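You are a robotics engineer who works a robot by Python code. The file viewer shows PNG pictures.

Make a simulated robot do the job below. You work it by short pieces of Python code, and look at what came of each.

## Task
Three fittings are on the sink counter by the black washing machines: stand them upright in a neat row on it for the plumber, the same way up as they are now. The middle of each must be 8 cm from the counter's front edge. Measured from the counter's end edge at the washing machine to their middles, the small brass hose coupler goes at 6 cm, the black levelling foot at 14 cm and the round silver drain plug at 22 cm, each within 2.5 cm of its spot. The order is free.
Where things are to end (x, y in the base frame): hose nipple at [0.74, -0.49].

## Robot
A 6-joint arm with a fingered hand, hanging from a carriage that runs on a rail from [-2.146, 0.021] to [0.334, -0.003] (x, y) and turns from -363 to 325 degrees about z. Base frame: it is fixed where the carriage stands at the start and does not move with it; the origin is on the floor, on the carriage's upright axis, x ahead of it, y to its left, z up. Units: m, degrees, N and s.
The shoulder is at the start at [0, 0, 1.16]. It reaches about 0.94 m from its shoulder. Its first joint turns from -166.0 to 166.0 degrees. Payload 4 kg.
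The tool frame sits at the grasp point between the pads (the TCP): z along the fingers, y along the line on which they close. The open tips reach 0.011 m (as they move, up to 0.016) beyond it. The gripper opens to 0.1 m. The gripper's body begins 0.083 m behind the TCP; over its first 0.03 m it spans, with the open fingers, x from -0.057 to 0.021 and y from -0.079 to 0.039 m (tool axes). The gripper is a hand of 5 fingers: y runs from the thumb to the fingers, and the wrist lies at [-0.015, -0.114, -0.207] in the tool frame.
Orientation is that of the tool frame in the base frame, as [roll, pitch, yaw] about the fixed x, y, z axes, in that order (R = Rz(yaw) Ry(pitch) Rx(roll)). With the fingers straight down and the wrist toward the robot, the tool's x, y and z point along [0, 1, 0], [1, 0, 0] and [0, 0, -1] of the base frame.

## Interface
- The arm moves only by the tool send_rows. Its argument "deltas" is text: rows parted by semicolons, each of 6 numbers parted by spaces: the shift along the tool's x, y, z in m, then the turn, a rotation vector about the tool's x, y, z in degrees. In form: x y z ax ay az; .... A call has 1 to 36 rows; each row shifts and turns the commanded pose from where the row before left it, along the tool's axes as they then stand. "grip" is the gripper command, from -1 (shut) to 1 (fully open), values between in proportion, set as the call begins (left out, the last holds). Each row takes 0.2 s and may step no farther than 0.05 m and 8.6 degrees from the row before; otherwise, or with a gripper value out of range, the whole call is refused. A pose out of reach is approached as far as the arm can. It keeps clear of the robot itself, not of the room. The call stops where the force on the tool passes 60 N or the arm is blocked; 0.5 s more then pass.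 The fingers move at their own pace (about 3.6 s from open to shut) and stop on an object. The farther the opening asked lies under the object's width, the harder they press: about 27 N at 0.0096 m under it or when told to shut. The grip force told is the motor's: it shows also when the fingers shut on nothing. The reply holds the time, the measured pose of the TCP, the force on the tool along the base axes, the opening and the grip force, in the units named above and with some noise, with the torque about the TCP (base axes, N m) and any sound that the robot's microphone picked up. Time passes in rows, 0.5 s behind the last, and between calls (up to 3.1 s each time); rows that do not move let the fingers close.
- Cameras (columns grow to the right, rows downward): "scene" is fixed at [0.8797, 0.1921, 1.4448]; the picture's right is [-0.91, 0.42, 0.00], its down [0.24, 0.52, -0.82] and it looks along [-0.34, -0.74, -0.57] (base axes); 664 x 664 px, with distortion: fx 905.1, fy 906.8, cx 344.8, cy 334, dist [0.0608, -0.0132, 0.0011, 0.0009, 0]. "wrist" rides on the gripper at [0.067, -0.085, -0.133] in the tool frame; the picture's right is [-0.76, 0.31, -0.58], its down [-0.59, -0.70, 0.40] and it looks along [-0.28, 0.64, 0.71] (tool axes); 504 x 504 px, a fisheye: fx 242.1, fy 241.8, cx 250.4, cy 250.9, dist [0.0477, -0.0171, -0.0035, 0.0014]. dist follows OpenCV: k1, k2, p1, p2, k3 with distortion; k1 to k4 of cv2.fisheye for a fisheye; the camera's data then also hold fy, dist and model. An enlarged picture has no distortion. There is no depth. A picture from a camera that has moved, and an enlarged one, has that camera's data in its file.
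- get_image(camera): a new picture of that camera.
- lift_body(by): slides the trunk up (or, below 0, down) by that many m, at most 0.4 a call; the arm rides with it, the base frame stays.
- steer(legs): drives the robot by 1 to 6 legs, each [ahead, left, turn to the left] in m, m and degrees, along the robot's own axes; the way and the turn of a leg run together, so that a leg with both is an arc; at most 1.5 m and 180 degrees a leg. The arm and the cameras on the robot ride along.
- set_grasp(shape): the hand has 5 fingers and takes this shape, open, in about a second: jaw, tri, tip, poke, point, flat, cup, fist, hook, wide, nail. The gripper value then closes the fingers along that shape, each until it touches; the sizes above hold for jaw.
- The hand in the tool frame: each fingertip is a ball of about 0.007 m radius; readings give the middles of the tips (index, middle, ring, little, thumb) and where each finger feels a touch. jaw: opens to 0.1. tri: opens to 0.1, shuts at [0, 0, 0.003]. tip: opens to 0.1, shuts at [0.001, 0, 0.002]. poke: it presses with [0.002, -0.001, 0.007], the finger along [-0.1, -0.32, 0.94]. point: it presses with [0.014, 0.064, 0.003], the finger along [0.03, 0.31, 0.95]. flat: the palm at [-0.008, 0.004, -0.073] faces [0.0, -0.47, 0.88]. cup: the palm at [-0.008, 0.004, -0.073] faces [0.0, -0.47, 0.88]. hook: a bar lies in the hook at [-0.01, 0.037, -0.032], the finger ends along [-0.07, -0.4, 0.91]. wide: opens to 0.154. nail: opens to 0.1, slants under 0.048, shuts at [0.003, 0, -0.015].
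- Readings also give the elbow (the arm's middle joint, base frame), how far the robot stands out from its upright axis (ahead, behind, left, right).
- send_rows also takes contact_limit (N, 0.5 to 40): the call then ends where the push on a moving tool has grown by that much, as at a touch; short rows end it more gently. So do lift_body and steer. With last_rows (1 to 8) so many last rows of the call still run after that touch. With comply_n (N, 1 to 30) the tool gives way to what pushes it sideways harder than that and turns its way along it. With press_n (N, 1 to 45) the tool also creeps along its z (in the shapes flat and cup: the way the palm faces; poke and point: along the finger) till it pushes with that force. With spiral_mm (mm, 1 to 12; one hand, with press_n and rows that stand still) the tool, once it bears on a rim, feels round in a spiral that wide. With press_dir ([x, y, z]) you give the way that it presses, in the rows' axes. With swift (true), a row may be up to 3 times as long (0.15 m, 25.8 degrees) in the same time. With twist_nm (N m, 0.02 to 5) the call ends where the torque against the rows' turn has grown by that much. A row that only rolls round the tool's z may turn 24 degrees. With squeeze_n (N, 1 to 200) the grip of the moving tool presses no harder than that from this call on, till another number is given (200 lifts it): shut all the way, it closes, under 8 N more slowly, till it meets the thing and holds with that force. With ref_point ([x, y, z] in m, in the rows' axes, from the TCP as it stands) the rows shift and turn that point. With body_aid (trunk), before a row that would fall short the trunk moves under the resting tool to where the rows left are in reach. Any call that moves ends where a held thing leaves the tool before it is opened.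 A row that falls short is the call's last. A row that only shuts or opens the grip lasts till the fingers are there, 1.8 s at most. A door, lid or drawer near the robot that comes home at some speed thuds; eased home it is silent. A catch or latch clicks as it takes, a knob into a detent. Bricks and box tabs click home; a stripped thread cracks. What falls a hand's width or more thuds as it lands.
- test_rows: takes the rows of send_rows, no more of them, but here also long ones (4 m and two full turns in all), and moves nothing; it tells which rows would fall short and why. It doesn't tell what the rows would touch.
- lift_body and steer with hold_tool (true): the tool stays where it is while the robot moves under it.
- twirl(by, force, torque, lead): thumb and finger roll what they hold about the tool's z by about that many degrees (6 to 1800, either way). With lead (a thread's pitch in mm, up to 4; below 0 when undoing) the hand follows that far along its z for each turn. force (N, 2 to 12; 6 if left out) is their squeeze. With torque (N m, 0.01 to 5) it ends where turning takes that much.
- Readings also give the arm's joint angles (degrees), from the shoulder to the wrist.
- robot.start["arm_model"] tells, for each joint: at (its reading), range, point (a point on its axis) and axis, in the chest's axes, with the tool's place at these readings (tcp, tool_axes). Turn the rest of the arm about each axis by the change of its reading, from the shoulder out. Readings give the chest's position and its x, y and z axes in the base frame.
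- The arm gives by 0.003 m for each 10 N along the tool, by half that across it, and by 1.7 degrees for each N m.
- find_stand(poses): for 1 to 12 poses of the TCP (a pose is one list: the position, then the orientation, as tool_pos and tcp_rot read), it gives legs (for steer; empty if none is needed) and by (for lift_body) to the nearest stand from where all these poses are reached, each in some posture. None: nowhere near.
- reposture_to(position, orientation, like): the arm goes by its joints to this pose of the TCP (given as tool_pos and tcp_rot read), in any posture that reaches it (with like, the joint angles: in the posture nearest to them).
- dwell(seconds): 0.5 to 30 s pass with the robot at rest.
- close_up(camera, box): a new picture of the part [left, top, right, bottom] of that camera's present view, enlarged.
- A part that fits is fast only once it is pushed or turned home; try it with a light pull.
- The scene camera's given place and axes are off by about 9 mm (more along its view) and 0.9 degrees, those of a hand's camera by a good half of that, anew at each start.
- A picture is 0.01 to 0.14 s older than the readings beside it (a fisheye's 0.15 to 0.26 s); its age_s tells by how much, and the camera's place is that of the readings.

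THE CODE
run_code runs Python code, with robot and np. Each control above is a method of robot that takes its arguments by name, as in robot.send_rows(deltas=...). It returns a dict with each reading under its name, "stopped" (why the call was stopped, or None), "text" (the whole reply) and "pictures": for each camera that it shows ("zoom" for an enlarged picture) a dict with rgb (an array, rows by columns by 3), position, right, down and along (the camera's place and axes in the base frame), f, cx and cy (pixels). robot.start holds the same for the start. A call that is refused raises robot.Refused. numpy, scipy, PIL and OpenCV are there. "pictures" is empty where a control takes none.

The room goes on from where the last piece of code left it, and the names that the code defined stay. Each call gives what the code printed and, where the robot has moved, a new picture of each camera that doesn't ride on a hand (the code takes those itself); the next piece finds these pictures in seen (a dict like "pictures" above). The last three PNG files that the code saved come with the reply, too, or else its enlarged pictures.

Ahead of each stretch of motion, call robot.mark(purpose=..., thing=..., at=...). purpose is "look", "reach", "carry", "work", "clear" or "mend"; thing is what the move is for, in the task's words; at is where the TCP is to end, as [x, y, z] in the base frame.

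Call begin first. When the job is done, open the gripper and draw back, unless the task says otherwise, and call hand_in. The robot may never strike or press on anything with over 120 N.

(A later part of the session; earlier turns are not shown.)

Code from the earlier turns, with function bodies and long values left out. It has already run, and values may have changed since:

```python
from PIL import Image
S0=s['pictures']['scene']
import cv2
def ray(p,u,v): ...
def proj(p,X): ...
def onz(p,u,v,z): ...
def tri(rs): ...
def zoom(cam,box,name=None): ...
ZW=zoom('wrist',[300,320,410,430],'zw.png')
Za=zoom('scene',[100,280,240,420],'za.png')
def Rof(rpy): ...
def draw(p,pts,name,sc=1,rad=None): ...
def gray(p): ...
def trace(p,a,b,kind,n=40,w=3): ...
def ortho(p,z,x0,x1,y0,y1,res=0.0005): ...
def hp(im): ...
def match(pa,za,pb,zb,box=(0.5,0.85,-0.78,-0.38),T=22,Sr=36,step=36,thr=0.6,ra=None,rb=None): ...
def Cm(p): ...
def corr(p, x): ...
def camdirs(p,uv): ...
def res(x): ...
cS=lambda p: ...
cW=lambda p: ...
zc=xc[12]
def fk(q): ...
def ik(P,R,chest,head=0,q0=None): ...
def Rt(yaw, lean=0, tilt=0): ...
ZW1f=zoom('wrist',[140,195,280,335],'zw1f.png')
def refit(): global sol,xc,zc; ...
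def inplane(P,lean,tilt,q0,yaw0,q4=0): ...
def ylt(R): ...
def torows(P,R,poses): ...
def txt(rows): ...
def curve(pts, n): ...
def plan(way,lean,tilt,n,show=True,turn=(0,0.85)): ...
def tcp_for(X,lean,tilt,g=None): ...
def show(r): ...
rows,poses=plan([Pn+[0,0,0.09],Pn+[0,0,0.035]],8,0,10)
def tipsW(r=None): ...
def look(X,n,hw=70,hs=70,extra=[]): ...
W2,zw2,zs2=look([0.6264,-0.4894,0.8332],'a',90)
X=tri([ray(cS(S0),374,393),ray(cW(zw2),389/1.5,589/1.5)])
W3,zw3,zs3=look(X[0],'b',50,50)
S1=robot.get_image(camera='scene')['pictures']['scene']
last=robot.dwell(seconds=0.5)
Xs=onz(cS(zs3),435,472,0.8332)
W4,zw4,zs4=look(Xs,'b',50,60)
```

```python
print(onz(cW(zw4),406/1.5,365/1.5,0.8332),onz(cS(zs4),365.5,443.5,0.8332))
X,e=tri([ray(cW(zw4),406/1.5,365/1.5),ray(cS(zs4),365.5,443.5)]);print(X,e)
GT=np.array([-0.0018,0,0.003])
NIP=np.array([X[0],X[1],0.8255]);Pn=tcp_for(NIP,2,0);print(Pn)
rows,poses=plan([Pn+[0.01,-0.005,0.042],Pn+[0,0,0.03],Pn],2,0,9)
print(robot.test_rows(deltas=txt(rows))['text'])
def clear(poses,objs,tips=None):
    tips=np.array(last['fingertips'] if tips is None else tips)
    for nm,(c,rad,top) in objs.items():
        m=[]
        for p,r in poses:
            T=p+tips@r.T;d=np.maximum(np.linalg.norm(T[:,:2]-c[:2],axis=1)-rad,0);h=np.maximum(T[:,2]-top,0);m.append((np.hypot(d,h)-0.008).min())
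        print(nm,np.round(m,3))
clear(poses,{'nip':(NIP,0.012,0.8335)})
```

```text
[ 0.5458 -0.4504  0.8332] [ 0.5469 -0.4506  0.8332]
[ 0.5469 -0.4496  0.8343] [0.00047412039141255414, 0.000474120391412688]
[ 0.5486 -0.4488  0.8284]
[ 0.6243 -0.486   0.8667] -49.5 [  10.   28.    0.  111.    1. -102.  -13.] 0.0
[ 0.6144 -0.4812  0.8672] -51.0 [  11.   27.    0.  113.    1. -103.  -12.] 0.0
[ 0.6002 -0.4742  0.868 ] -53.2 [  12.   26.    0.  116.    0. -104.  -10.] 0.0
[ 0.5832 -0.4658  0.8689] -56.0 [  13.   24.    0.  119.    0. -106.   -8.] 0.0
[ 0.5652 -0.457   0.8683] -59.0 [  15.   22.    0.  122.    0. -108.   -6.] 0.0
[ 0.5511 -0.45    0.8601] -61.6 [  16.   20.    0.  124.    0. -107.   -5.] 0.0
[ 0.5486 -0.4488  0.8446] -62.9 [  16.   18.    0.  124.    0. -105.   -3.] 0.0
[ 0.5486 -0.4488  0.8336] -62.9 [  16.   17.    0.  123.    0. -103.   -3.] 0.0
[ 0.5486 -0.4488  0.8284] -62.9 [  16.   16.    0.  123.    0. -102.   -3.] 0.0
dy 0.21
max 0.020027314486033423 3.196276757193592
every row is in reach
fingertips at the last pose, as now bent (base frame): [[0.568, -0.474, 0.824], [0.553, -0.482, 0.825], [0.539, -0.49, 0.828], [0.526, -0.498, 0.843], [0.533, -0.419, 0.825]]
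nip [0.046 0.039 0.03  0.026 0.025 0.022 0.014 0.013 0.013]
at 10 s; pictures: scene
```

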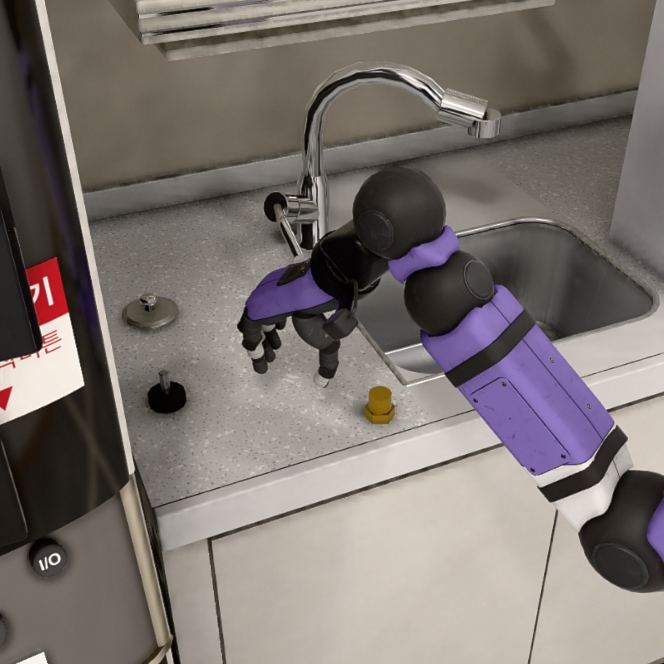

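```python
robot.mark(purpose='reach',thing='small brass hose coupler',at=Pn.round(4).tolist())
last=robot.send_rows(deltas=txt(rows));show(last);print(tipsW())
W5,zw5,zs5=look(X,'c',60,60)
```

```text
stopped None
time: 12.5
tool_pos: [0.5481, -0.4474, 0.8268]
tcp_rot: [179.9, 2.4, 27.2]
contact_force: [-0.7, -0.2, 0.2]
wrist_torque: [-0.02, 0.0, 0.01]
gripper_width: 0.0498
grip_force: 0.1
fingertips: [[0.0059, 0.0325, 0.0043], [-0.0106, 0.0317, 0.0026], [-0.0272, 0.0338, 0.0011], [-0.0424, 0.0339, -0.0133], [-0.0002, -0.0327, 0.0027]]
joint angles: [16.0, 15.6, 0.0, 123.1, -1.6, -101.5, -2.0]
joints allow a turn about the tool's z of: [0.0, 0.0]
chest position: [0.3314, -0.0035, 1.159]
[[ 0.568  -0.4737  0.8223]
 [ 0.5531 -0.4805  0.8247]
 [ 0.5393 -0.4899  0.8269]
 [ 0.5264 -0.4966  0.8419]
 [ 0.5329 -0.4185  0.8241]]
at 12 s; pictures: scene, cw.png, cs.png
```

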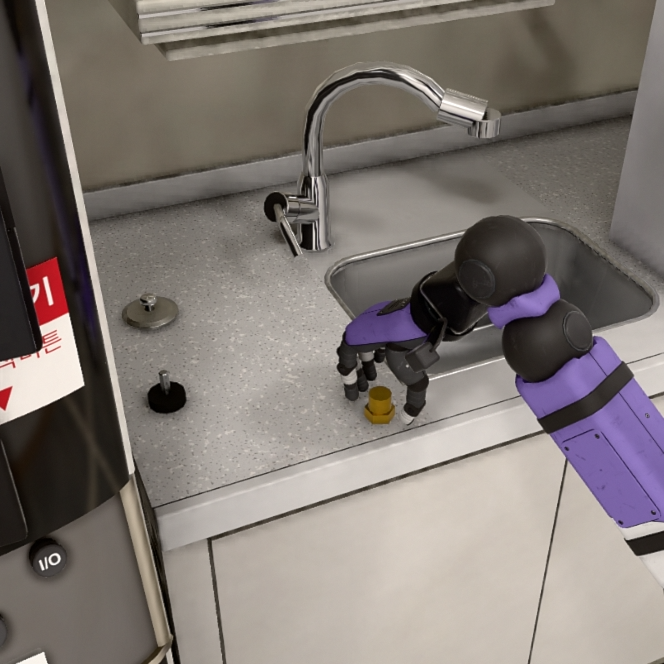

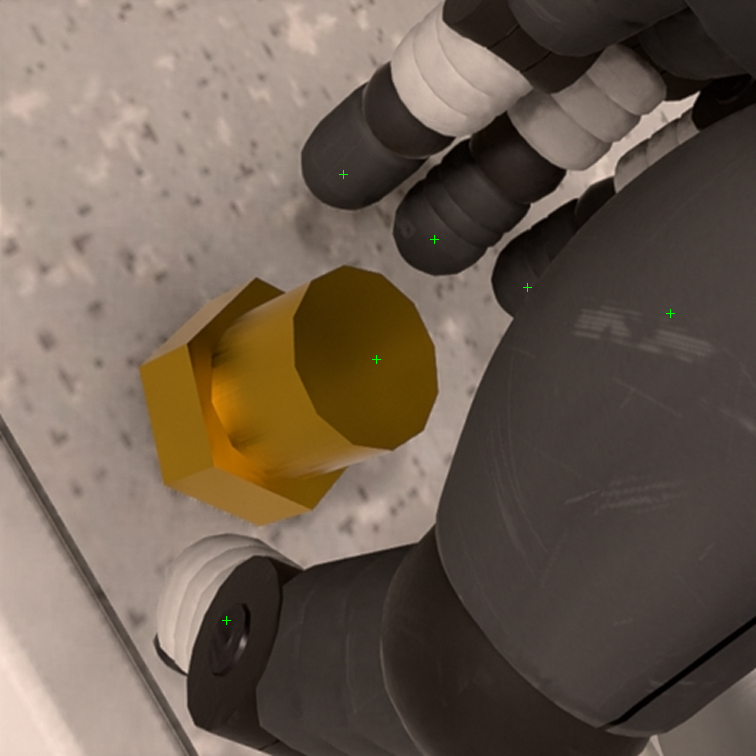

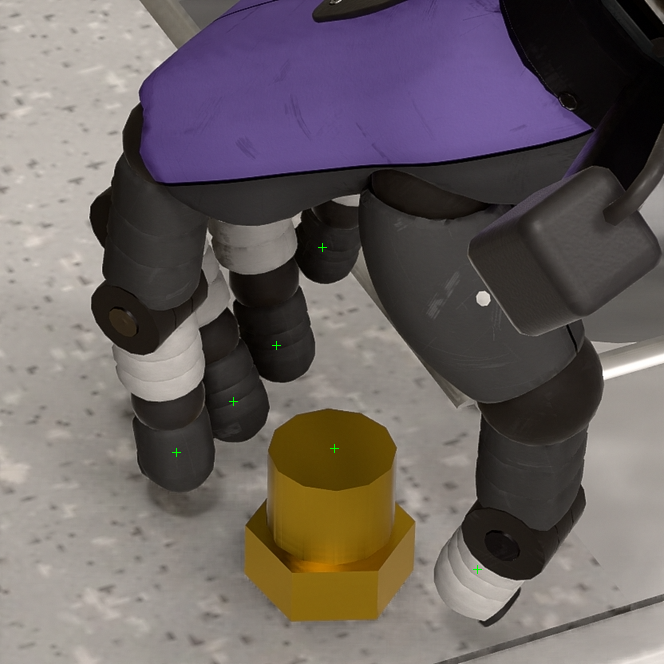

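```python
X=tri([ray(cW(zw5),365.5/1.5,357/1.5),ray(cS(zs5),332,449)])[0];print(X)
def rel(v): return np.r_[Rof(last['tcp_rot']).T@np.array(v),0,0,0]
Z6=np.zeros(6)
last=robot.send_rows(deltas=txt([rel([0.0008,-0.0005,0.0012])]+[Z6]*5),grip=-1,squeeze_n=10);show(last);print(tipsW())
W6,zw6,zs6=look(X,'c',60,60)
```

```text
[ 0.5484 -0.4473  0.8359]
stopped None
time: 14.1
tool_pos: [0.5502, -0.4481, 0.8287]
tcp_rot: [179.8, 2.4, 27.2]
contact_force: [0.3, 0.3, 0.6]
mean force: [-0.11, -0.13, 0.08]
wrist_torque: [0.0, 0.01, 0.01]
gripper_width: 0.0165
grip_force: 7.3
fingertips: [[0.0061, 0.0139, 0.0045], [-0.0112, 0.0147, 0.0038], [-0.0272, 0.0071, -0.0002], [-0.0426, 0.0104, -0.0108], [-0.0001, -0.0192, 0.0017]]
touch: [-, [-0.0077, 0.0097, 0.0039], -, -, [-0.0011, -0.0128, 0.0025]]
joint angles: [16.0, 15.9, 0.0, 123.0, -1.8, -101.6, -1.8]
joints allow a turn about the tool's z of: [0.0, 0.0]
chest position: [0.3314, -0.0037, 1.1591]
[[ 0.5618 -0.4578  0.824 ]
 [ 0.5468 -0.4664  0.8254]
 [ 0.5293 -0.4668  0.8301]
 [ 0.5175 -0.4766  0.8413]
 [ 0.5413 -0.4311  0.8269]]
at 14 s; pictures: scene, cw.png, cs.png
```

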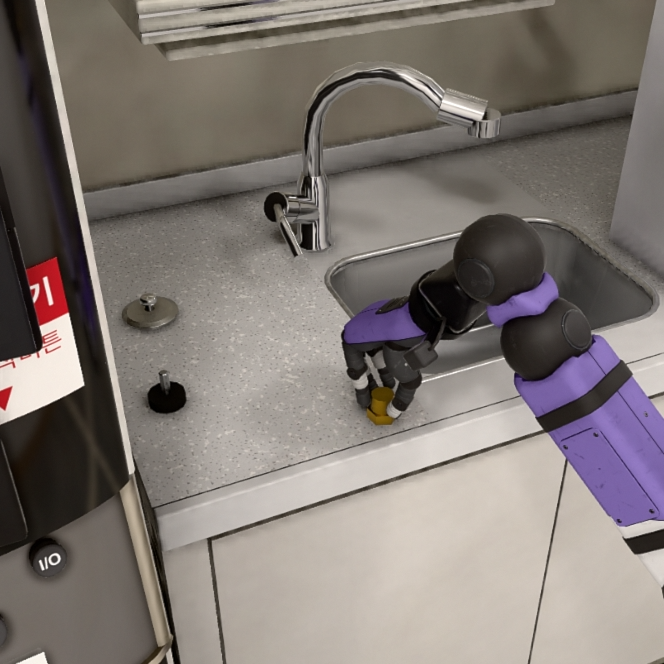

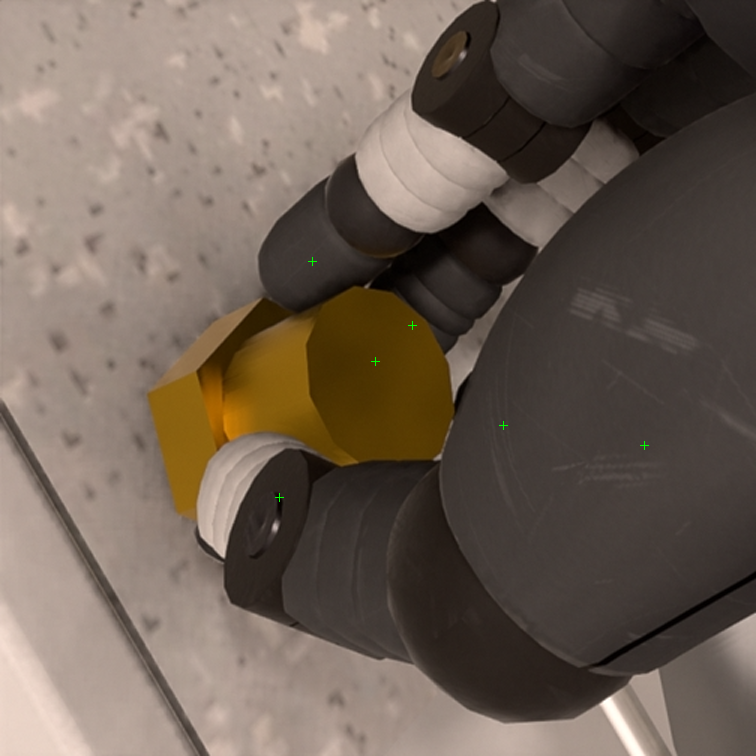

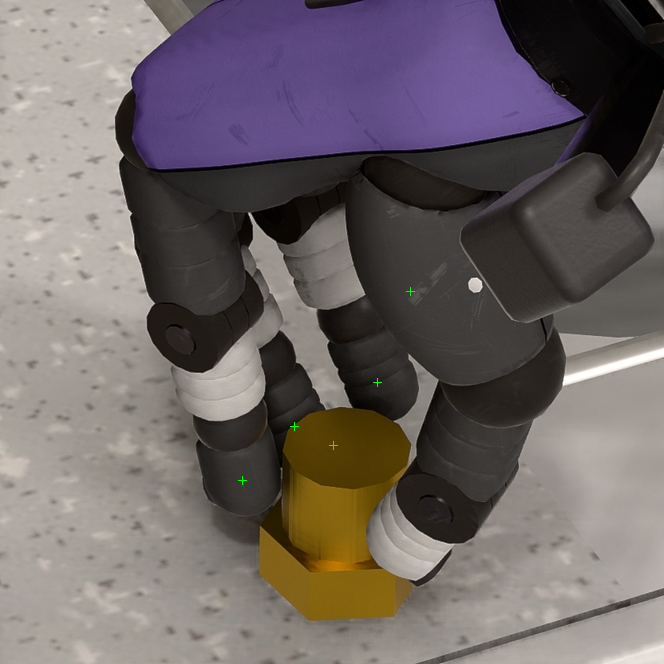

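```python
y,l,t=ylt(Rof(last['tcp_rot']));print(y,l,t)
zg=last['tool_pos'][2]
Pt=tcp_for([0.737,-0.489,zg],l,t,np.array([-0.002,-0.002,0.0]));print(Pt)
P=np.array(last['tool_pos'])
rows,poses=plan([P+[0,0,0.045],Pt+[0,0,0.045],Pt+[0,0,0.008]],l,t,14)
FOOT=np.array([0.7427,-0.5654,0.8432]);PLUG=np.array([0.7178,-0.7332,0.8286])
clear(poses,{'fb':(FOOT,0.02,0.818),'fs':(FOOT,0.005,0.844)})
tr=robot.test_rows(deltas=txt(rows))['text'];print(tr)
if tr.startswith('every row'):
    robot.mark(purpose='carry',thing='small brass hose coupler',at=Pt.round(4).tolist())
    last=robot.send_rows(deltas=txt(rows));show(last);print(tipsW())
    W7,zw7,zs7=look([0.737,-0.489,0.8415],'c',70,70)
```

```text
-62.791595939398064 2.4000091983050553 0.19982432153261656
[ 0.7398 -0.4891  0.8286]
[ 0.5502 -0.4481  0.834 ] -62.9 [  16.   17.    0.  124.   -2. -103.   -2.] 0.0
[ 0.5502 -0.4481  0.8445] -62.9 [  16.   18.    0.  124.   -2. -105.   -2.] 0.0
[ 0.5535 -0.4488  0.8588] -62.5 [  16.   20.    0.  124.   -1. -107.   -2.] 0.0
[ 0.5704 -0.4525  0.8672] -60.9 [  14.   22.    0.  123.   -1. -107.   -2.] 0.0
[ 0.5922 -0.4572  0.8712] -58.8 [  12.   24.    0.  120.   -1. -107.   -3.] 0.0
[ 0.6165 -0.4625  0.8731] -56.6 [  10.   26.    0.  117.   -1. -105.   -3.] 0.0
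[ 0.6421 -0.468   0.8737] -54.5 [   8.   28.    0.  113.   -0. -104.   -4.] 0.0
[ 0.6677 -0.4735  0.8734] -52.5 [   6.   30.    0.  109.   -0. -102.   -4.] 0.0
[ 0.6921 -0.4788  0.8721] -50.9 [   5.   32.    0.  104.   -0. -100.   -4.] 0.0
[ 0.7141 -0.4836  0.8694] -49.5 [  3.  34.   0. 100.  -0. -97.  -4.] 0.0
[ 0.7322 -0.4875  0.8641] -48.4 [  2.  35.   0.  97.  -0. -95.  -4.] 0.0
[ 0.7398 -0.4891  0.8524] -47.9 [  2.  35.   0.  95.  -0. -93.  -4.] 0.0
[ 0.7398 -0.4891  0.8419] -47.9 [  2.  34.   0.  94.  -0. -91.  -4.] 0.0
[ 0.7398 -0.4891  0.8366] -47.9 [  2.  34.   0.  94.  -0. -91.  -4.] 0.0
dy 0.05
max 0.026171137155249744 2.179317307667669
fb [0.183 0.184 0.183 0.169 0.15  0.129 0.109 0.091 0.074 0.061 0.051 0.041
 0.035 0.033]
fs [0.197 0.197 0.195 0.179 0.159 0.137 0.115 0.095 0.075 0.06  0.05  0.04
 0.037 0.036]
every row is in reach
fingertips at the last pose, as now bent (base frame): [[0.752, -0.496, 0.833], [0.74, -0.509, 0.834], [0.723, -0.513, 0.838], [0.714, -0.527, 0.85], [0.726, -0.476, 0.834]]
stopped None
time: 17.4
tool_pos: [0.7395, -0.4877, 0.8374]
tcp_rot: [-180.0, 2.1, 42.3]
contact_force: [-1.1, 0.5, -0.6]
wrist_torque: [0.0, 0.01, -0.01]
gripper_width: 0.0146
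grip_force: 9.9
fingertips: [[0.0061, 0.012, 0.0032], [-0.0111, 0.0166, 0.0037], [-0.0275, 0.0097, 0.0003], [-0.0427, 0.0123, -0.0113], [-0.0006, -0.0156, 0.0015]]
touch: [[0.0025, 0.0085, 0.0035], [-0.009, 0.012, 0.0042], -, -, [-0.0022, -0.0111, 0.0023]]
joint angles: [1.2, 34.1, 0.0, 93.8, 3.5, -90.9, -7.1]
joints allow a turn about the tool's z of: [0.0, 0.0]
chest position: [0.3314, -0.0036, 1.159]
[[ 0.752  -0.4926  0.834 ]
 [ 0.7424 -0.5075  0.8341]
 [ 0.7257 -0.5134  0.8381]
 [ 0.7165 -0.5252  0.8503]
 [ 0.7285 -0.4766  0.8359]]
at 17 s; pictures: scene, cw.png, cs.png
```

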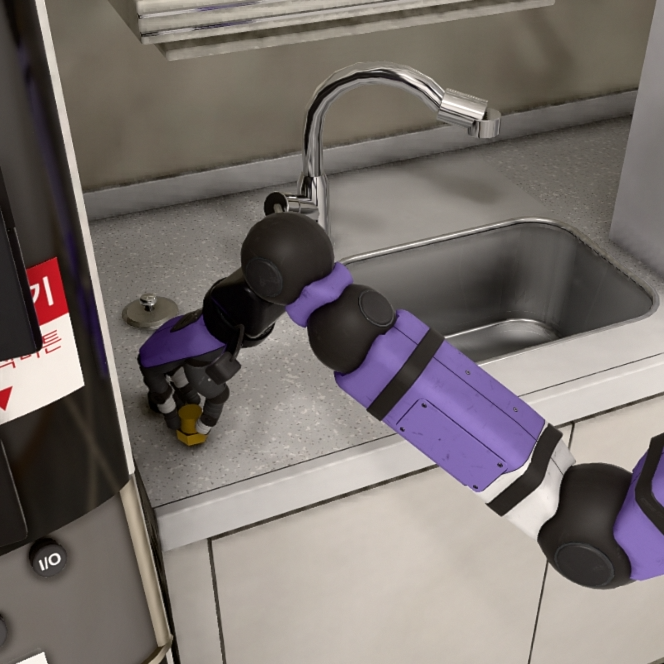

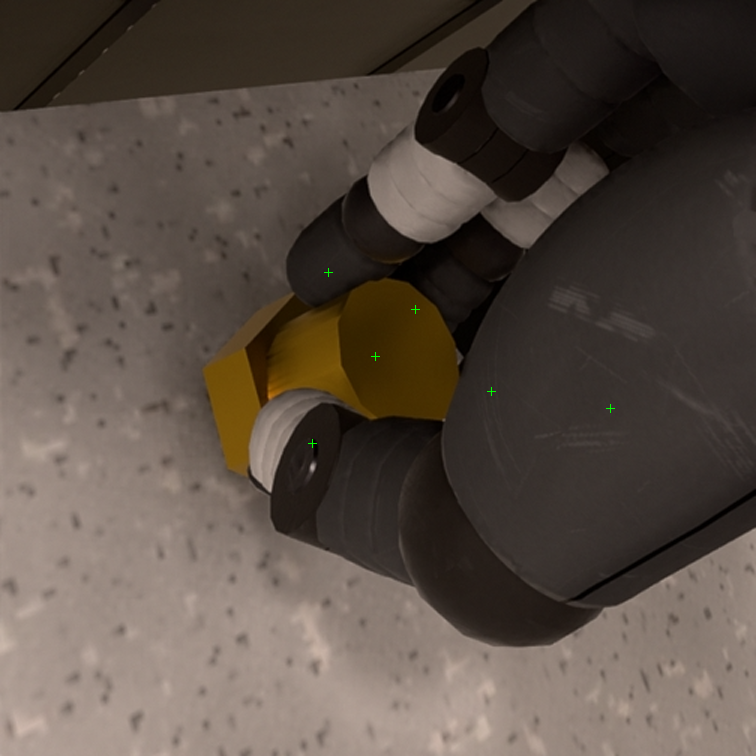

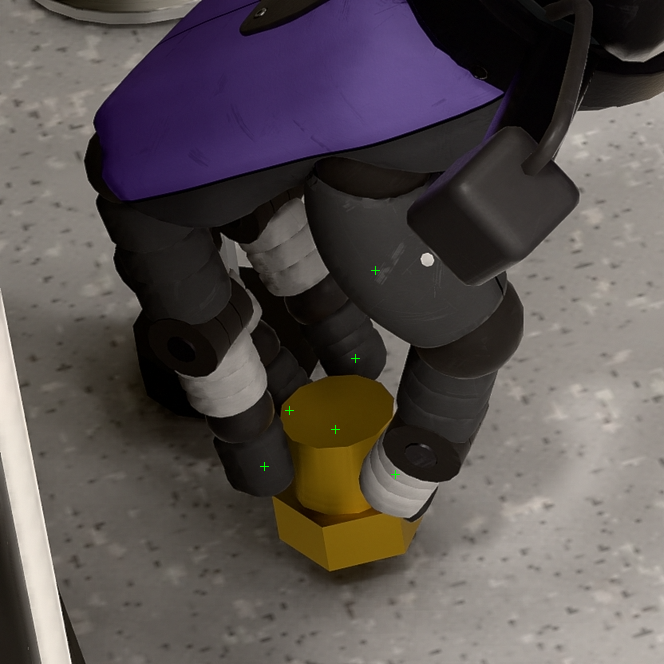

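```python
print(tri([ray(cW(zw7),399/1.5,355/1.5),ray(cS(zs7),337,411)]))
a=tri([ray(cW(zw7),247/1.5,347/1.5),ray(cS(zs7),329,528)]);b=tri([ray(cW(zw7),204/1.5,370/1.5),ray(cS(zs7),331,571)]);print(a,b)
rows=[rel([0,0,-d]) for d in (0.004,0.003,0.002,0.001,0.001)]
last=robot.send_rows(deltas=txt(rows),contact_limit=3);show(last);print(tipsW())
W8,zw8,zs8=look([0.737,-0.489,0.8345],'c',70,70)
```

```text
(array([ 0.7359, -0.4907,  0.8447]), [5.967499585002595e-05, 5.96749958499585e-05])
(array([ 0.7444, -0.4767,  0.8276]), [0.0008783576511016594, 0.0008783576511016612]) (array([ 0.7445, -0.4778,  0.8141]), [0.0002285326794746638, 0.0002285326794745236])
stopped stopped in row 5: the force on the tool changed by as much as was asked; the commanded pose now lies on the row's line, as far along as the tool got
time: 19.3
tool_pos: [0.7395, -0.4909, 0.8277]
tcp_rot: [-180.0, 2.1, 42.2]
contact_force: [-0.1, 0.7, 0.5]
wrist_torque: [0.04, 0.02, 0.01]
gripper_width: 0.0146
grip_force: 9.5
fingertips: [[0.0061, 0.012, 0.0032], [-0.0116, 0.0161, 0.0024], [-0.0275, 0.0097, 0.0003], [-0.0427, 0.0123, -0.0113], [-0.0006, -0.0176, 0.0027]]
touch: [[0.0029, 0.0078, 0.0027], [-0.0091, 0.0108, 0.0039], -, -, [-0.002, -0.0121, 0.0037]]
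joint angles: [1.0, 33.4, 0.0, 93.0, 5.9, -89.3, -9.3]
joints allow a turn about the tool's z of: [0.0, 0.0]
chest position: [0.3314, -0.0037, 1.159]
stopped in row 5: the force on the tool changed by as much as was asked; the commanded pose now lies on the row's line, as far along as the tool got
[[ 0.752  -0.4958  0.8243]
 [ 0.7417 -0.5107  0.8257]
 [ 0.7256 -0.5166  0.8284]
 [ 0.7165 -0.5284  0.8406]
 [ 0.7272 -0.4783  0.825 ]]
at 19 s; pictures: scene, cw.png, cs.png
```

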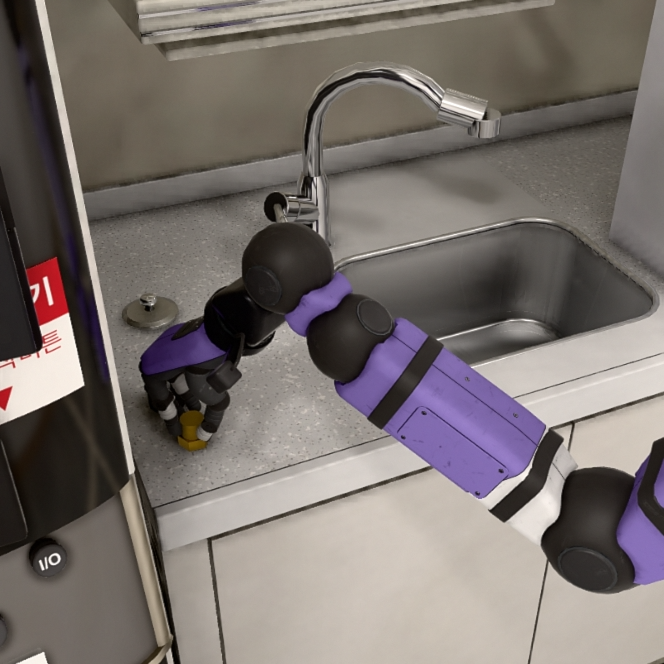

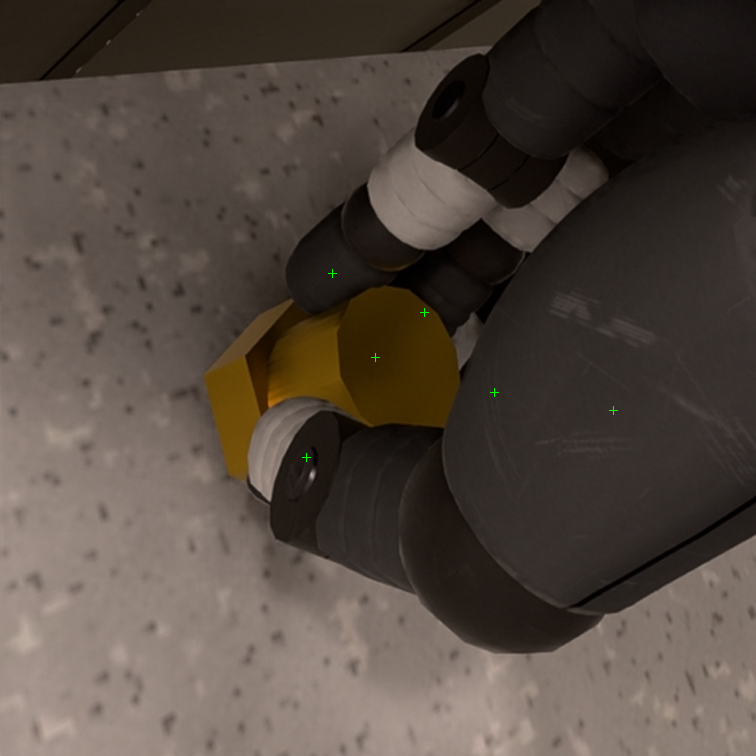

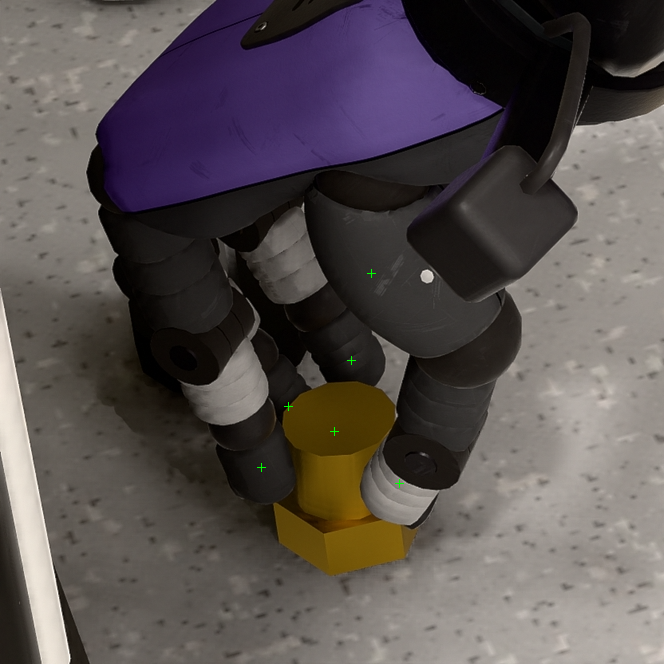

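```python
def circs(p,items,name,sc=1.5):
    im=cv2.resize(p['rgb'],None,fx=sc,fy=sc,interpolation=cv2.INTER_CUBIC)
    im=(255*(im/255.)**0.6).astype(np.uint8)
    for c,r,z,col in items:
        a=np.linspace(0,2*np.pi,60);uv=proj(p,np.c_[c[0]+r*np.cos(a),c[1]+r*np.sin(a),np.full(60,z)])
        for u,v in uv: cv2.circle(im,(int(round((u+.5)*sc-.5)),int(round((v+.5)*sc-.5))),1,col,-1)
    Image.fromarray(im).save(name)
G_,R_,B_=(0,255,0),(255,0,0),(0,120,255)
it=[(FOOT,0.021,zc,G_),(FOOT,0.021,zc+0.014,R_),(FOOT,0.005,zc+0.039,B_),(PLUG,0.034,zc+0.002,G_),(PLUG,0.026,zc+0.008,R_),(PLUG,0.005,zc+0.008,R_),(PLUG,0.010,zc+0.018,B_),(PLUG,0.010,zc+0.024,G_)]
circs(cS(Za),it,'o1.png');circs(cW(ZW1f),it,'o2.png',2);circs(cW(ZW),it,'o3.png',2)
```

```text
at 19 s; pictures: o1.png, o2.png, o3.png
```

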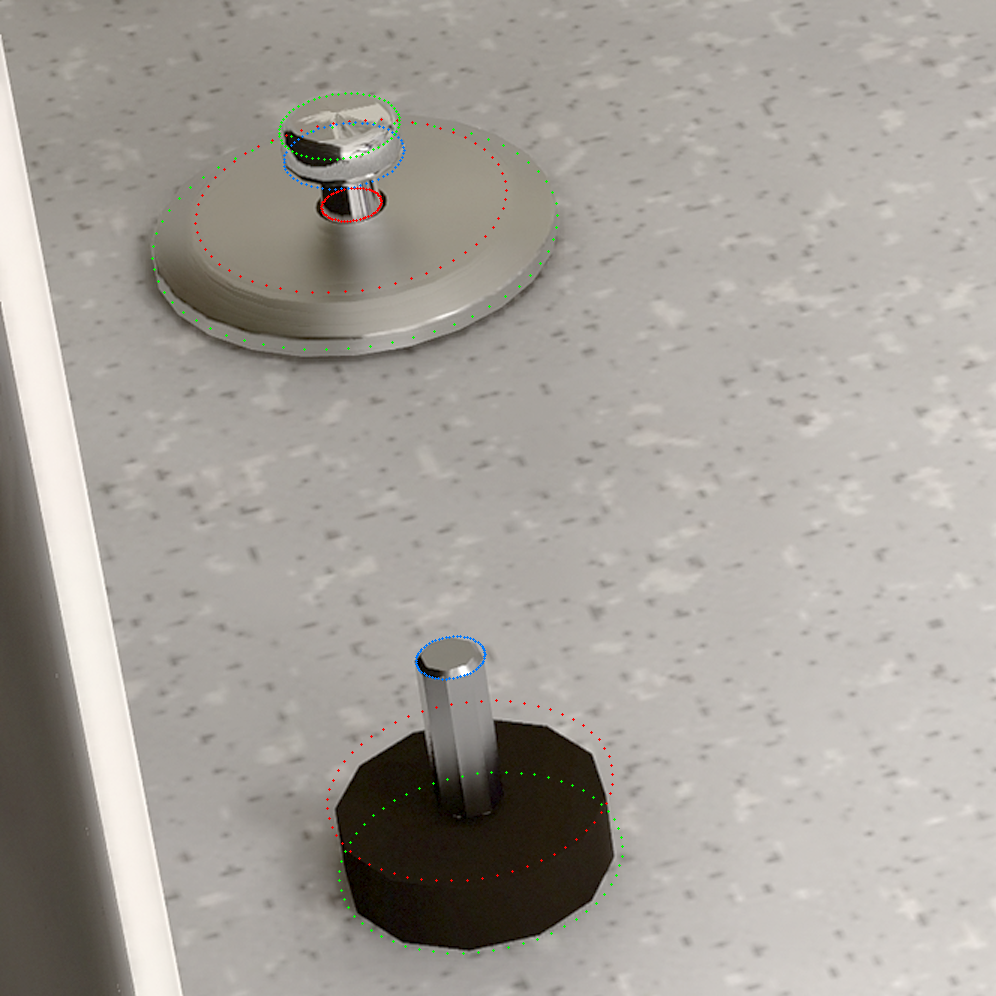

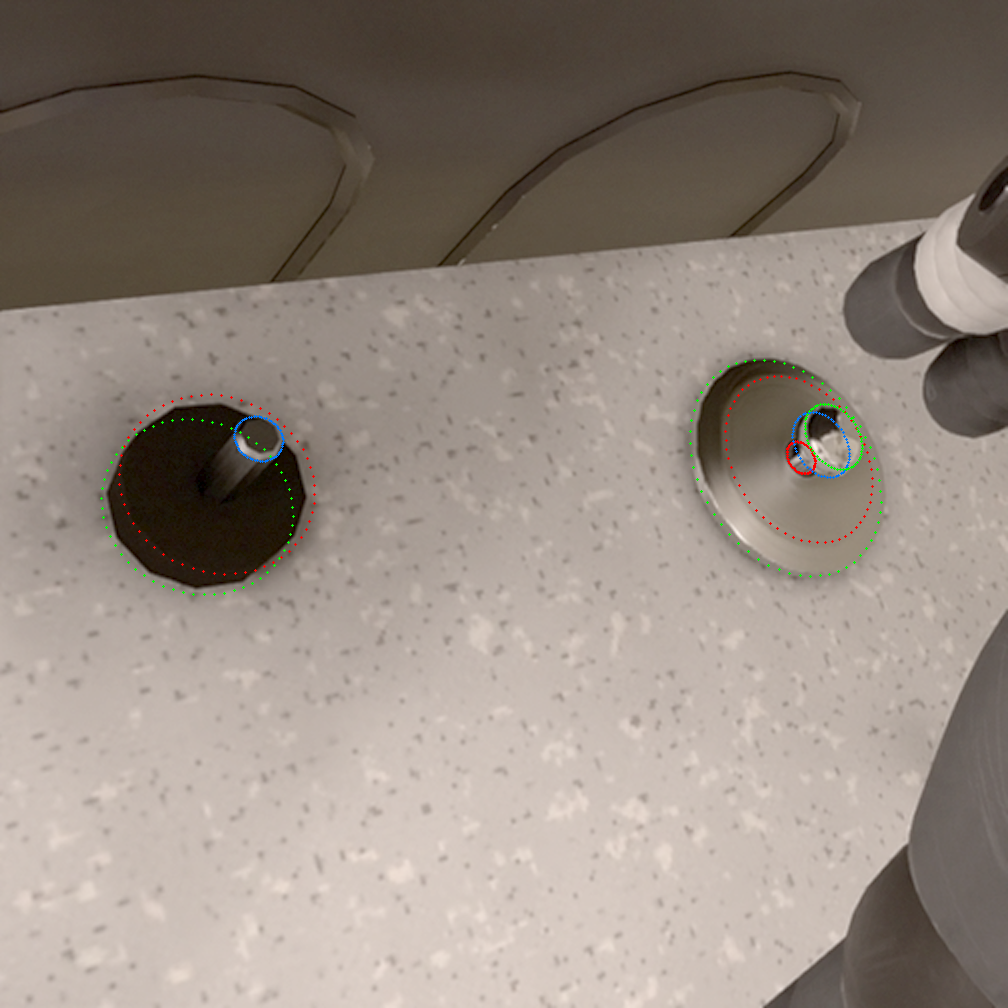

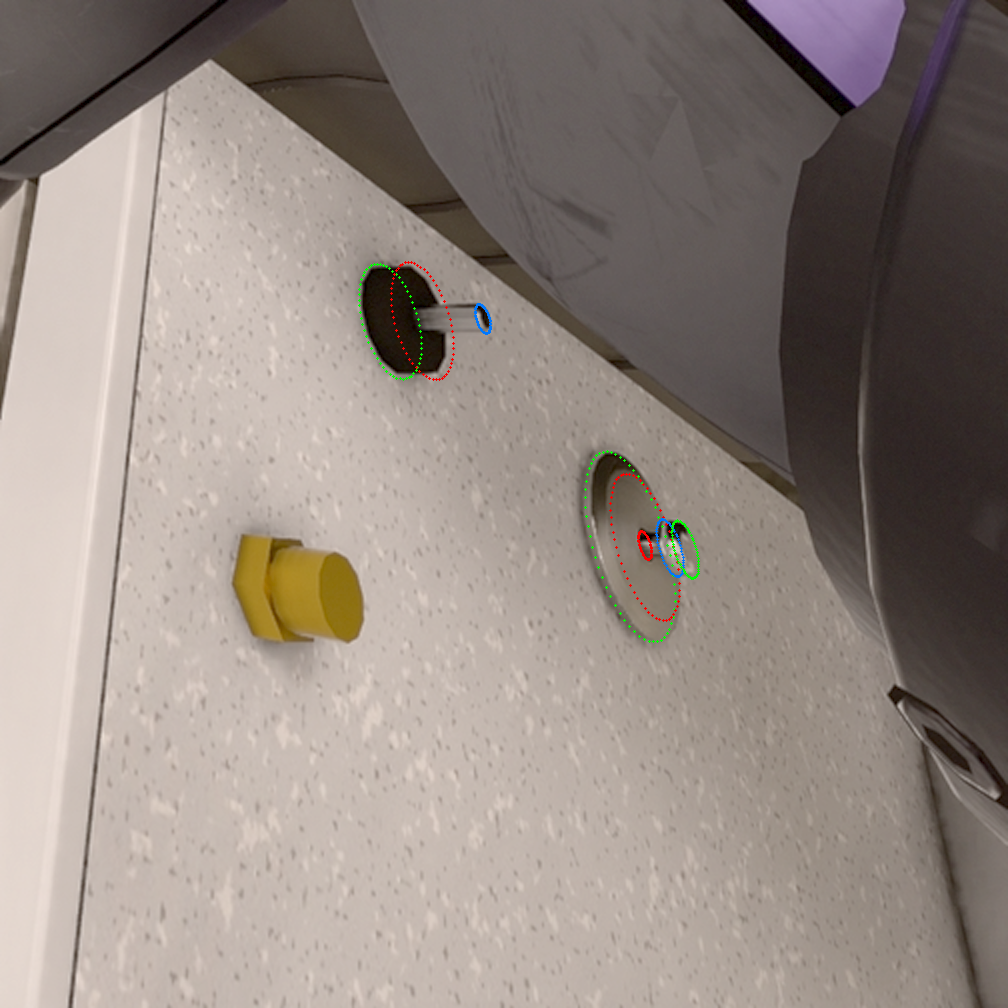

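```python
robot.mark(purpose='clear',thing='small brass hose coupler',at=[round(v,4) for v in last['tool_pos']])
last=robot.send_rows(deltas=txt([Z6]),grip=-0.16);show(last);print(tipsW())
GT=np.array([0.0,0,0.003])
Pf=tcp_for([FOOT[0],FOOT[1],0.8335],2,0);print(Pf)
P=np.array(last['tool_pos'])
rows,poses=plan([[P[0],P[1],0.879],[Pf[0],Pf[1],0.879],Pf],2,0,11)
NIPT=np.array([0.736,-0.492,0.834])
clear(poses,{'nip':(NIPT,0.012,0.835),'fb':(FOOT,0.02,0.817),'fs':(FOOT,0.005,0.845)})
print(robot.test_rows(deltas=txt(rows))['text'])
W8,zw8,zs8=look(NIPT,'c',70,70,[FOOT])
```

```text
stopped None
time: 20.8
tool_pos: [0.7395, -0.4909, 0.8275]
tcp_rot: [-180.0, 2.1, 42.2]
contact_force: [-0.4, 0.4, 0.1]
mean force: [0.06, -0.12, 0.21]
wrist_torque: [0.0, 0.0, 0.0]
gripper_width: 0.0409
grip_force: 0.0
fingertips: [[0.006, 0.0286, 0.0046], [-0.0114, 0.0292, 0.0037], [-0.0274, 0.0282, -0.0001], [-0.042, 0.0304, -0.0129], [0.0002, -0.0291, 0.0029]]
joint angles: [1.0, 33.4, 0.0, 92.9, 5.9, -89.3, -9.3]
joints allow a turn about the tool's z of: [0.0, 0.0]
chest position: [0.3314, -0.0036, 1.159]
[[ 0.763  -0.5082  0.8227]
 [ 0.7506 -0.5203  0.8242]
 [ 0.7382 -0.5302  0.8286]
 [ 0.7292 -0.5413  0.8419]
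 [ 0.72   -0.4693  0.8246]]
[ 0.7428 -0.5653  0.8365]
[ 0.7395 -0.4909  0.832 ] -47.8 [  1.  34.   0.  93.   6. -90.  -9.] 0.0
[ 0.7395 -0.4909  0.8414] -47.7 [  1.  35.   0.  94.   5. -91.  -9.] 0.0
[ 0.7395 -0.4909  0.855 ] -47.7 [  1.  36.   0.  94.   4. -93.  -8.] 0.0
[ 0.7398 -0.4973  0.8702] -48.2 [  2.  38.   0.  94.   3. -94.  -7.] 0.0
[ 0.7405 -0.5144  0.8779] -49.4 [  3.  40.   0.  91.   2. -94.  -5.] 0.0
[ 0.7414 -0.5341  0.8789] -50.7 [  4.  42.   0.  86.   0. -92.  -4.] 0.0
[ 0.7422 -0.5527  0.8753] -51.6 [  5.  44.   0.  82.   0. -89.  -3.] 0.0
[ 0.7427 -0.5644  0.8639] -52.2 [  5.  45.   0.  79.   0. -86.  -3.] 0.0
[ 0.7428 -0.5653  0.8504] -52.2 [  5.  44.   0.  78.   0. -85.  -3.] 0.0
[ 0.7428 -0.5653  0.841 ] -52.2 [  5.  43.   0.  77.   0. -84.  -3.] 0.0
[ 0.7428 -0.5653  0.8365] -52.2 [  5.  43.   0.  77.   0. -83.  -3.] 0.0
dy -0.0
max 0.019702889432215438 1.2795253467827543
nip [0.008 0.008 0.015 0.026 0.032 0.035 0.038 0.039 0.033 0.032 0.031]
fb [0.014 0.022 0.034 0.046 0.05  0.049 0.046 0.035 0.022 0.013 0.009]
fs [0.015 0.017 0.024 0.028 0.027 0.023 0.023 0.019 0.016 0.016 0.016]
every row is in reach
fingertips at the last pose, as now bent (base frame): [[0.763, -0.583, 0.832], [0.75, -0.593, 0.833], [0.737, -0.604, 0.838], [0.727, -0.613, 0.85], [0.724, -0.541, 0.833]]
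at 21 s; pictures: scene, cw.png, cs.png
```

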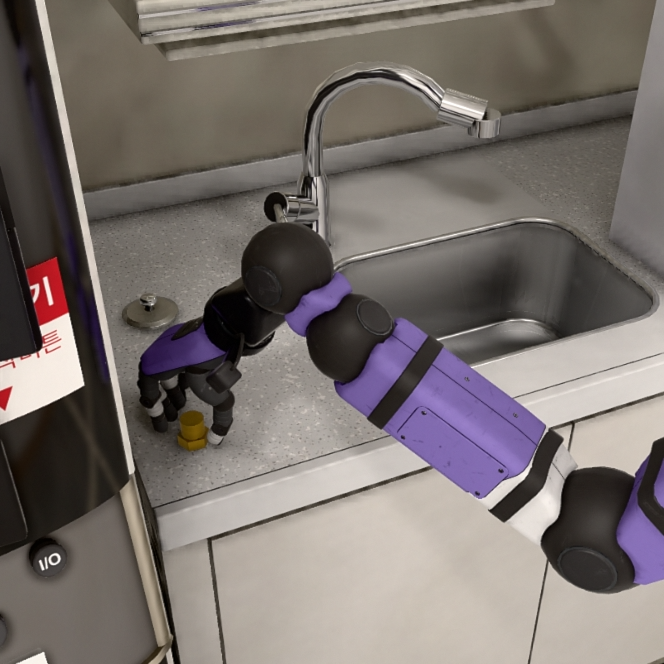

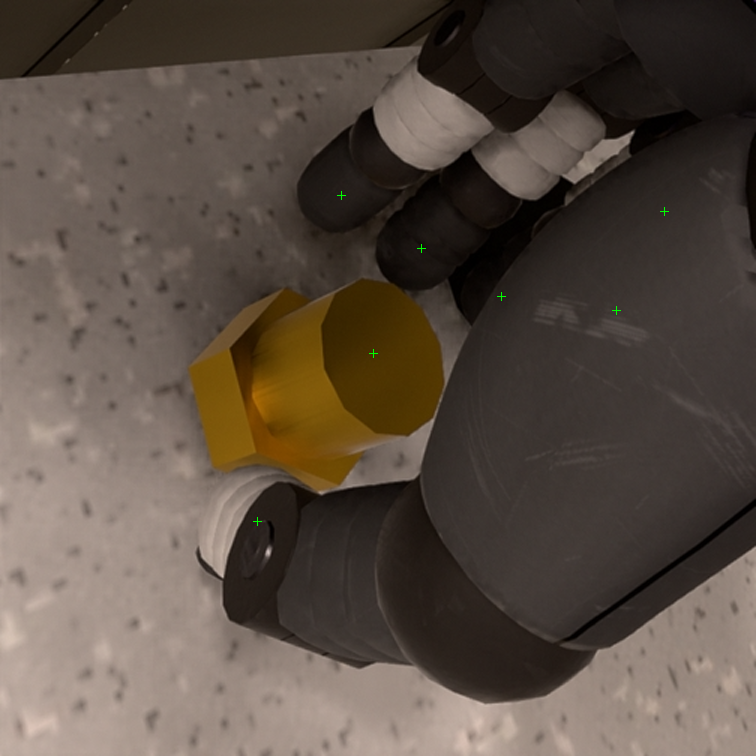

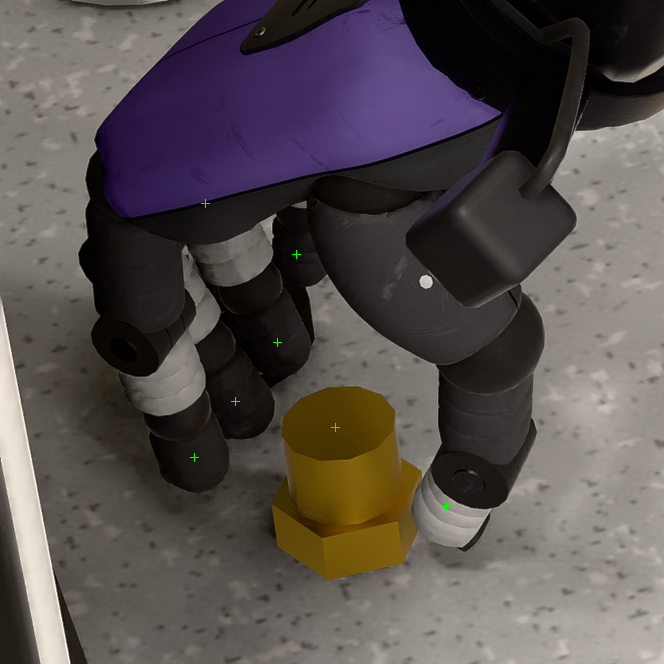

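```python
robot.mark(purpose='reach',thing='black levelling foot',at=Pf.round(4).tolist())
last=robot.send_rows(deltas=txt(rows));show(last);print(tipsW())
W9,zw9,zs9=look(FOOT+[0,0,0.001],'c',60,60)
```

```text
stopped None
time: 23.5
tool_pos: [0.742, -0.5645, 0.8354]
tcp_rot: [179.8, 2.0, 38.0]
contact_force: [-0.3, 0.0, -0.8]
wrist_torque: [-0.01, -0.01, 0.02]
gripper_width: 0.0411
grip_force: 0.0
fingertips: [[0.006, 0.0286, 0.0046], [-0.0114, 0.0292, 0.0037], [-0.0274, 0.0282, -0.0001], [-0.0414, 0.0284, -0.0125], [0.0002, -0.0291, 0.0029]]
joint angles: [5.1, 42.6, 0.0, 77.4, 1.8, -82.8, -5.1]
joints allow a turn about the tool's z of: [0.0, 0.0]
chest position: [0.3314, -0.0037, 1.1586]
[[ 0.7642 -0.5835  0.8307]
 [ 0.7509 -0.5946  0.8322]
 [ 0.7378 -0.6036  0.8366]
 [ 0.7272 -0.612   0.8494]
 [ 0.7242 -0.5415  0.8324]]
at 23 s; pictures: scene, cw.png, cs.png
```

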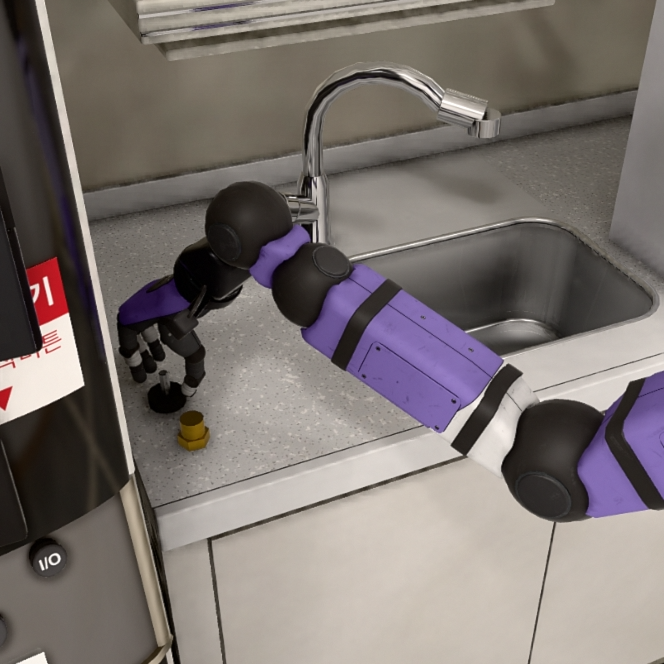

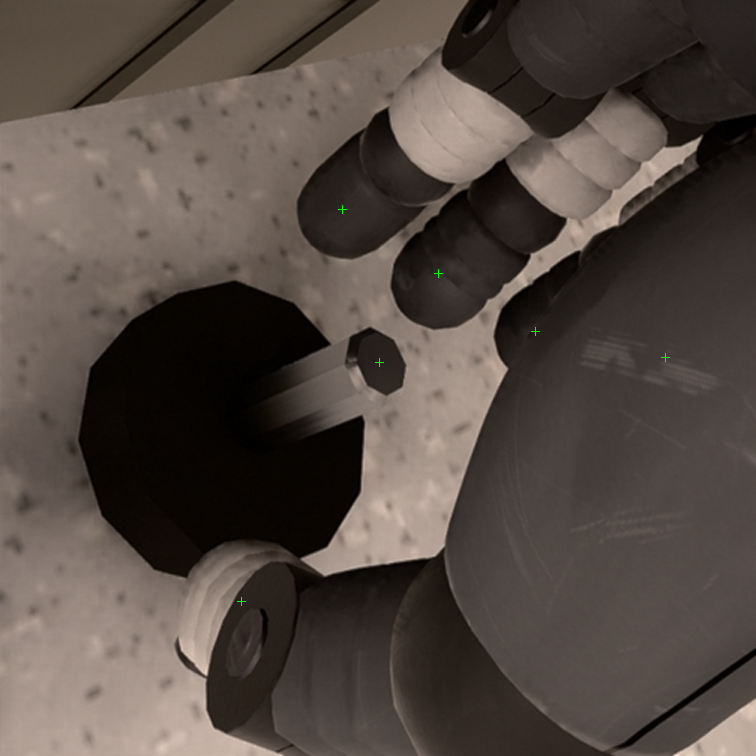

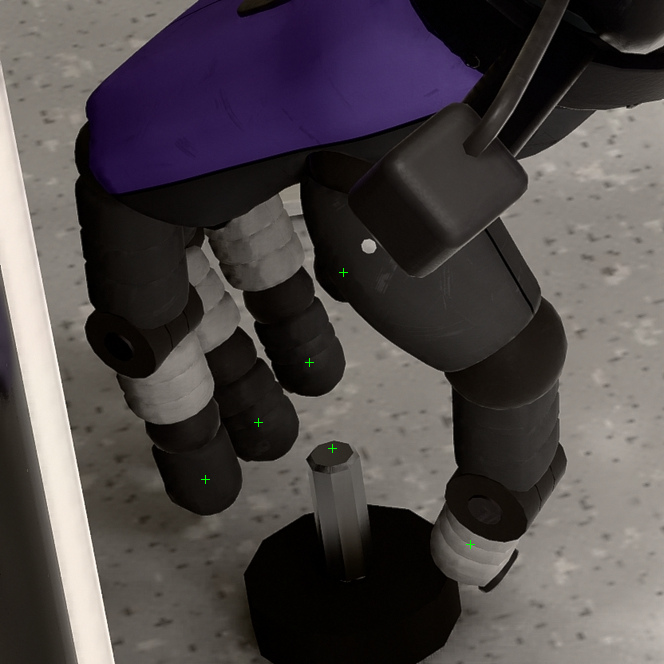

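```python
X,e=tri([ray(cW(zw9),381.5/1.5,364/1.5),ray(cS(zs9),333,452)]);print(X,e)
def intool(X): return Rof(last['tcp_rot']).T@(np.array(X)-last['tool_pos'])
print(intool([X[0],X[1],0.832]),intool([FOOT[0],FOOT[1],0.832]))
last=robot.send_rows(deltas=txt([Z6]),grip=-1,squeeze_n=10);show(last);print(tipsW())
W10,zw10,zs10=look(X,'c',60,60)
```

```text
[ 0.7422 -0.569   0.8405] [0.00012546733269724937, 0.00012546733269731413]
[-0.0025  0.0037  0.0035] [0.0001 0.0011 0.0034]
stopped None
time: 25.6
tool_pos: [0.7417, -0.5646, 0.8354]
tcp_rot: [179.9, 2.2, 37.9]
contact_force: [-0.2, -1.0, 0.5]
mean force: [0.09, 0.03, 0.01]
wrist_torque: [0.03, 0.0, 0.0]
gripper_width: 0.0025
grip_force: 10.2
fingertips: [[0.0071, 0.0081, 0.0029], [-0.0112, 0.004, 0.0018], [-0.0272, 0.003, 0.0008], [-0.0435, 0.0043, -0.0121], [-0.0017, -0.0077, 0.0021]]
touch: [[0.0019, 0.0058, 0.002], [-0.005, 0.0046, 0.0008], -, -, [0.0, -0.0032, 0.0026]]
joint angles: [5.1, 42.6, 0.0, 77.4, 1.9, -82.8, -5.1]
joints allow a turn about the tool's z of: [0.0, 0.0]
chest position: [0.3314, -0.0036, 1.1586]
[[ 0.7522 -0.5667  0.8322]
 [ 0.7353 -0.5747  0.834 ]
 [ 0.7221 -0.5837  0.8356]
 [ 0.7104 -0.5944  0.8492]
 [ 0.7356 -0.5596  0.8334]]
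at 26 s; pictures: scene, cw.png, cs.png
```

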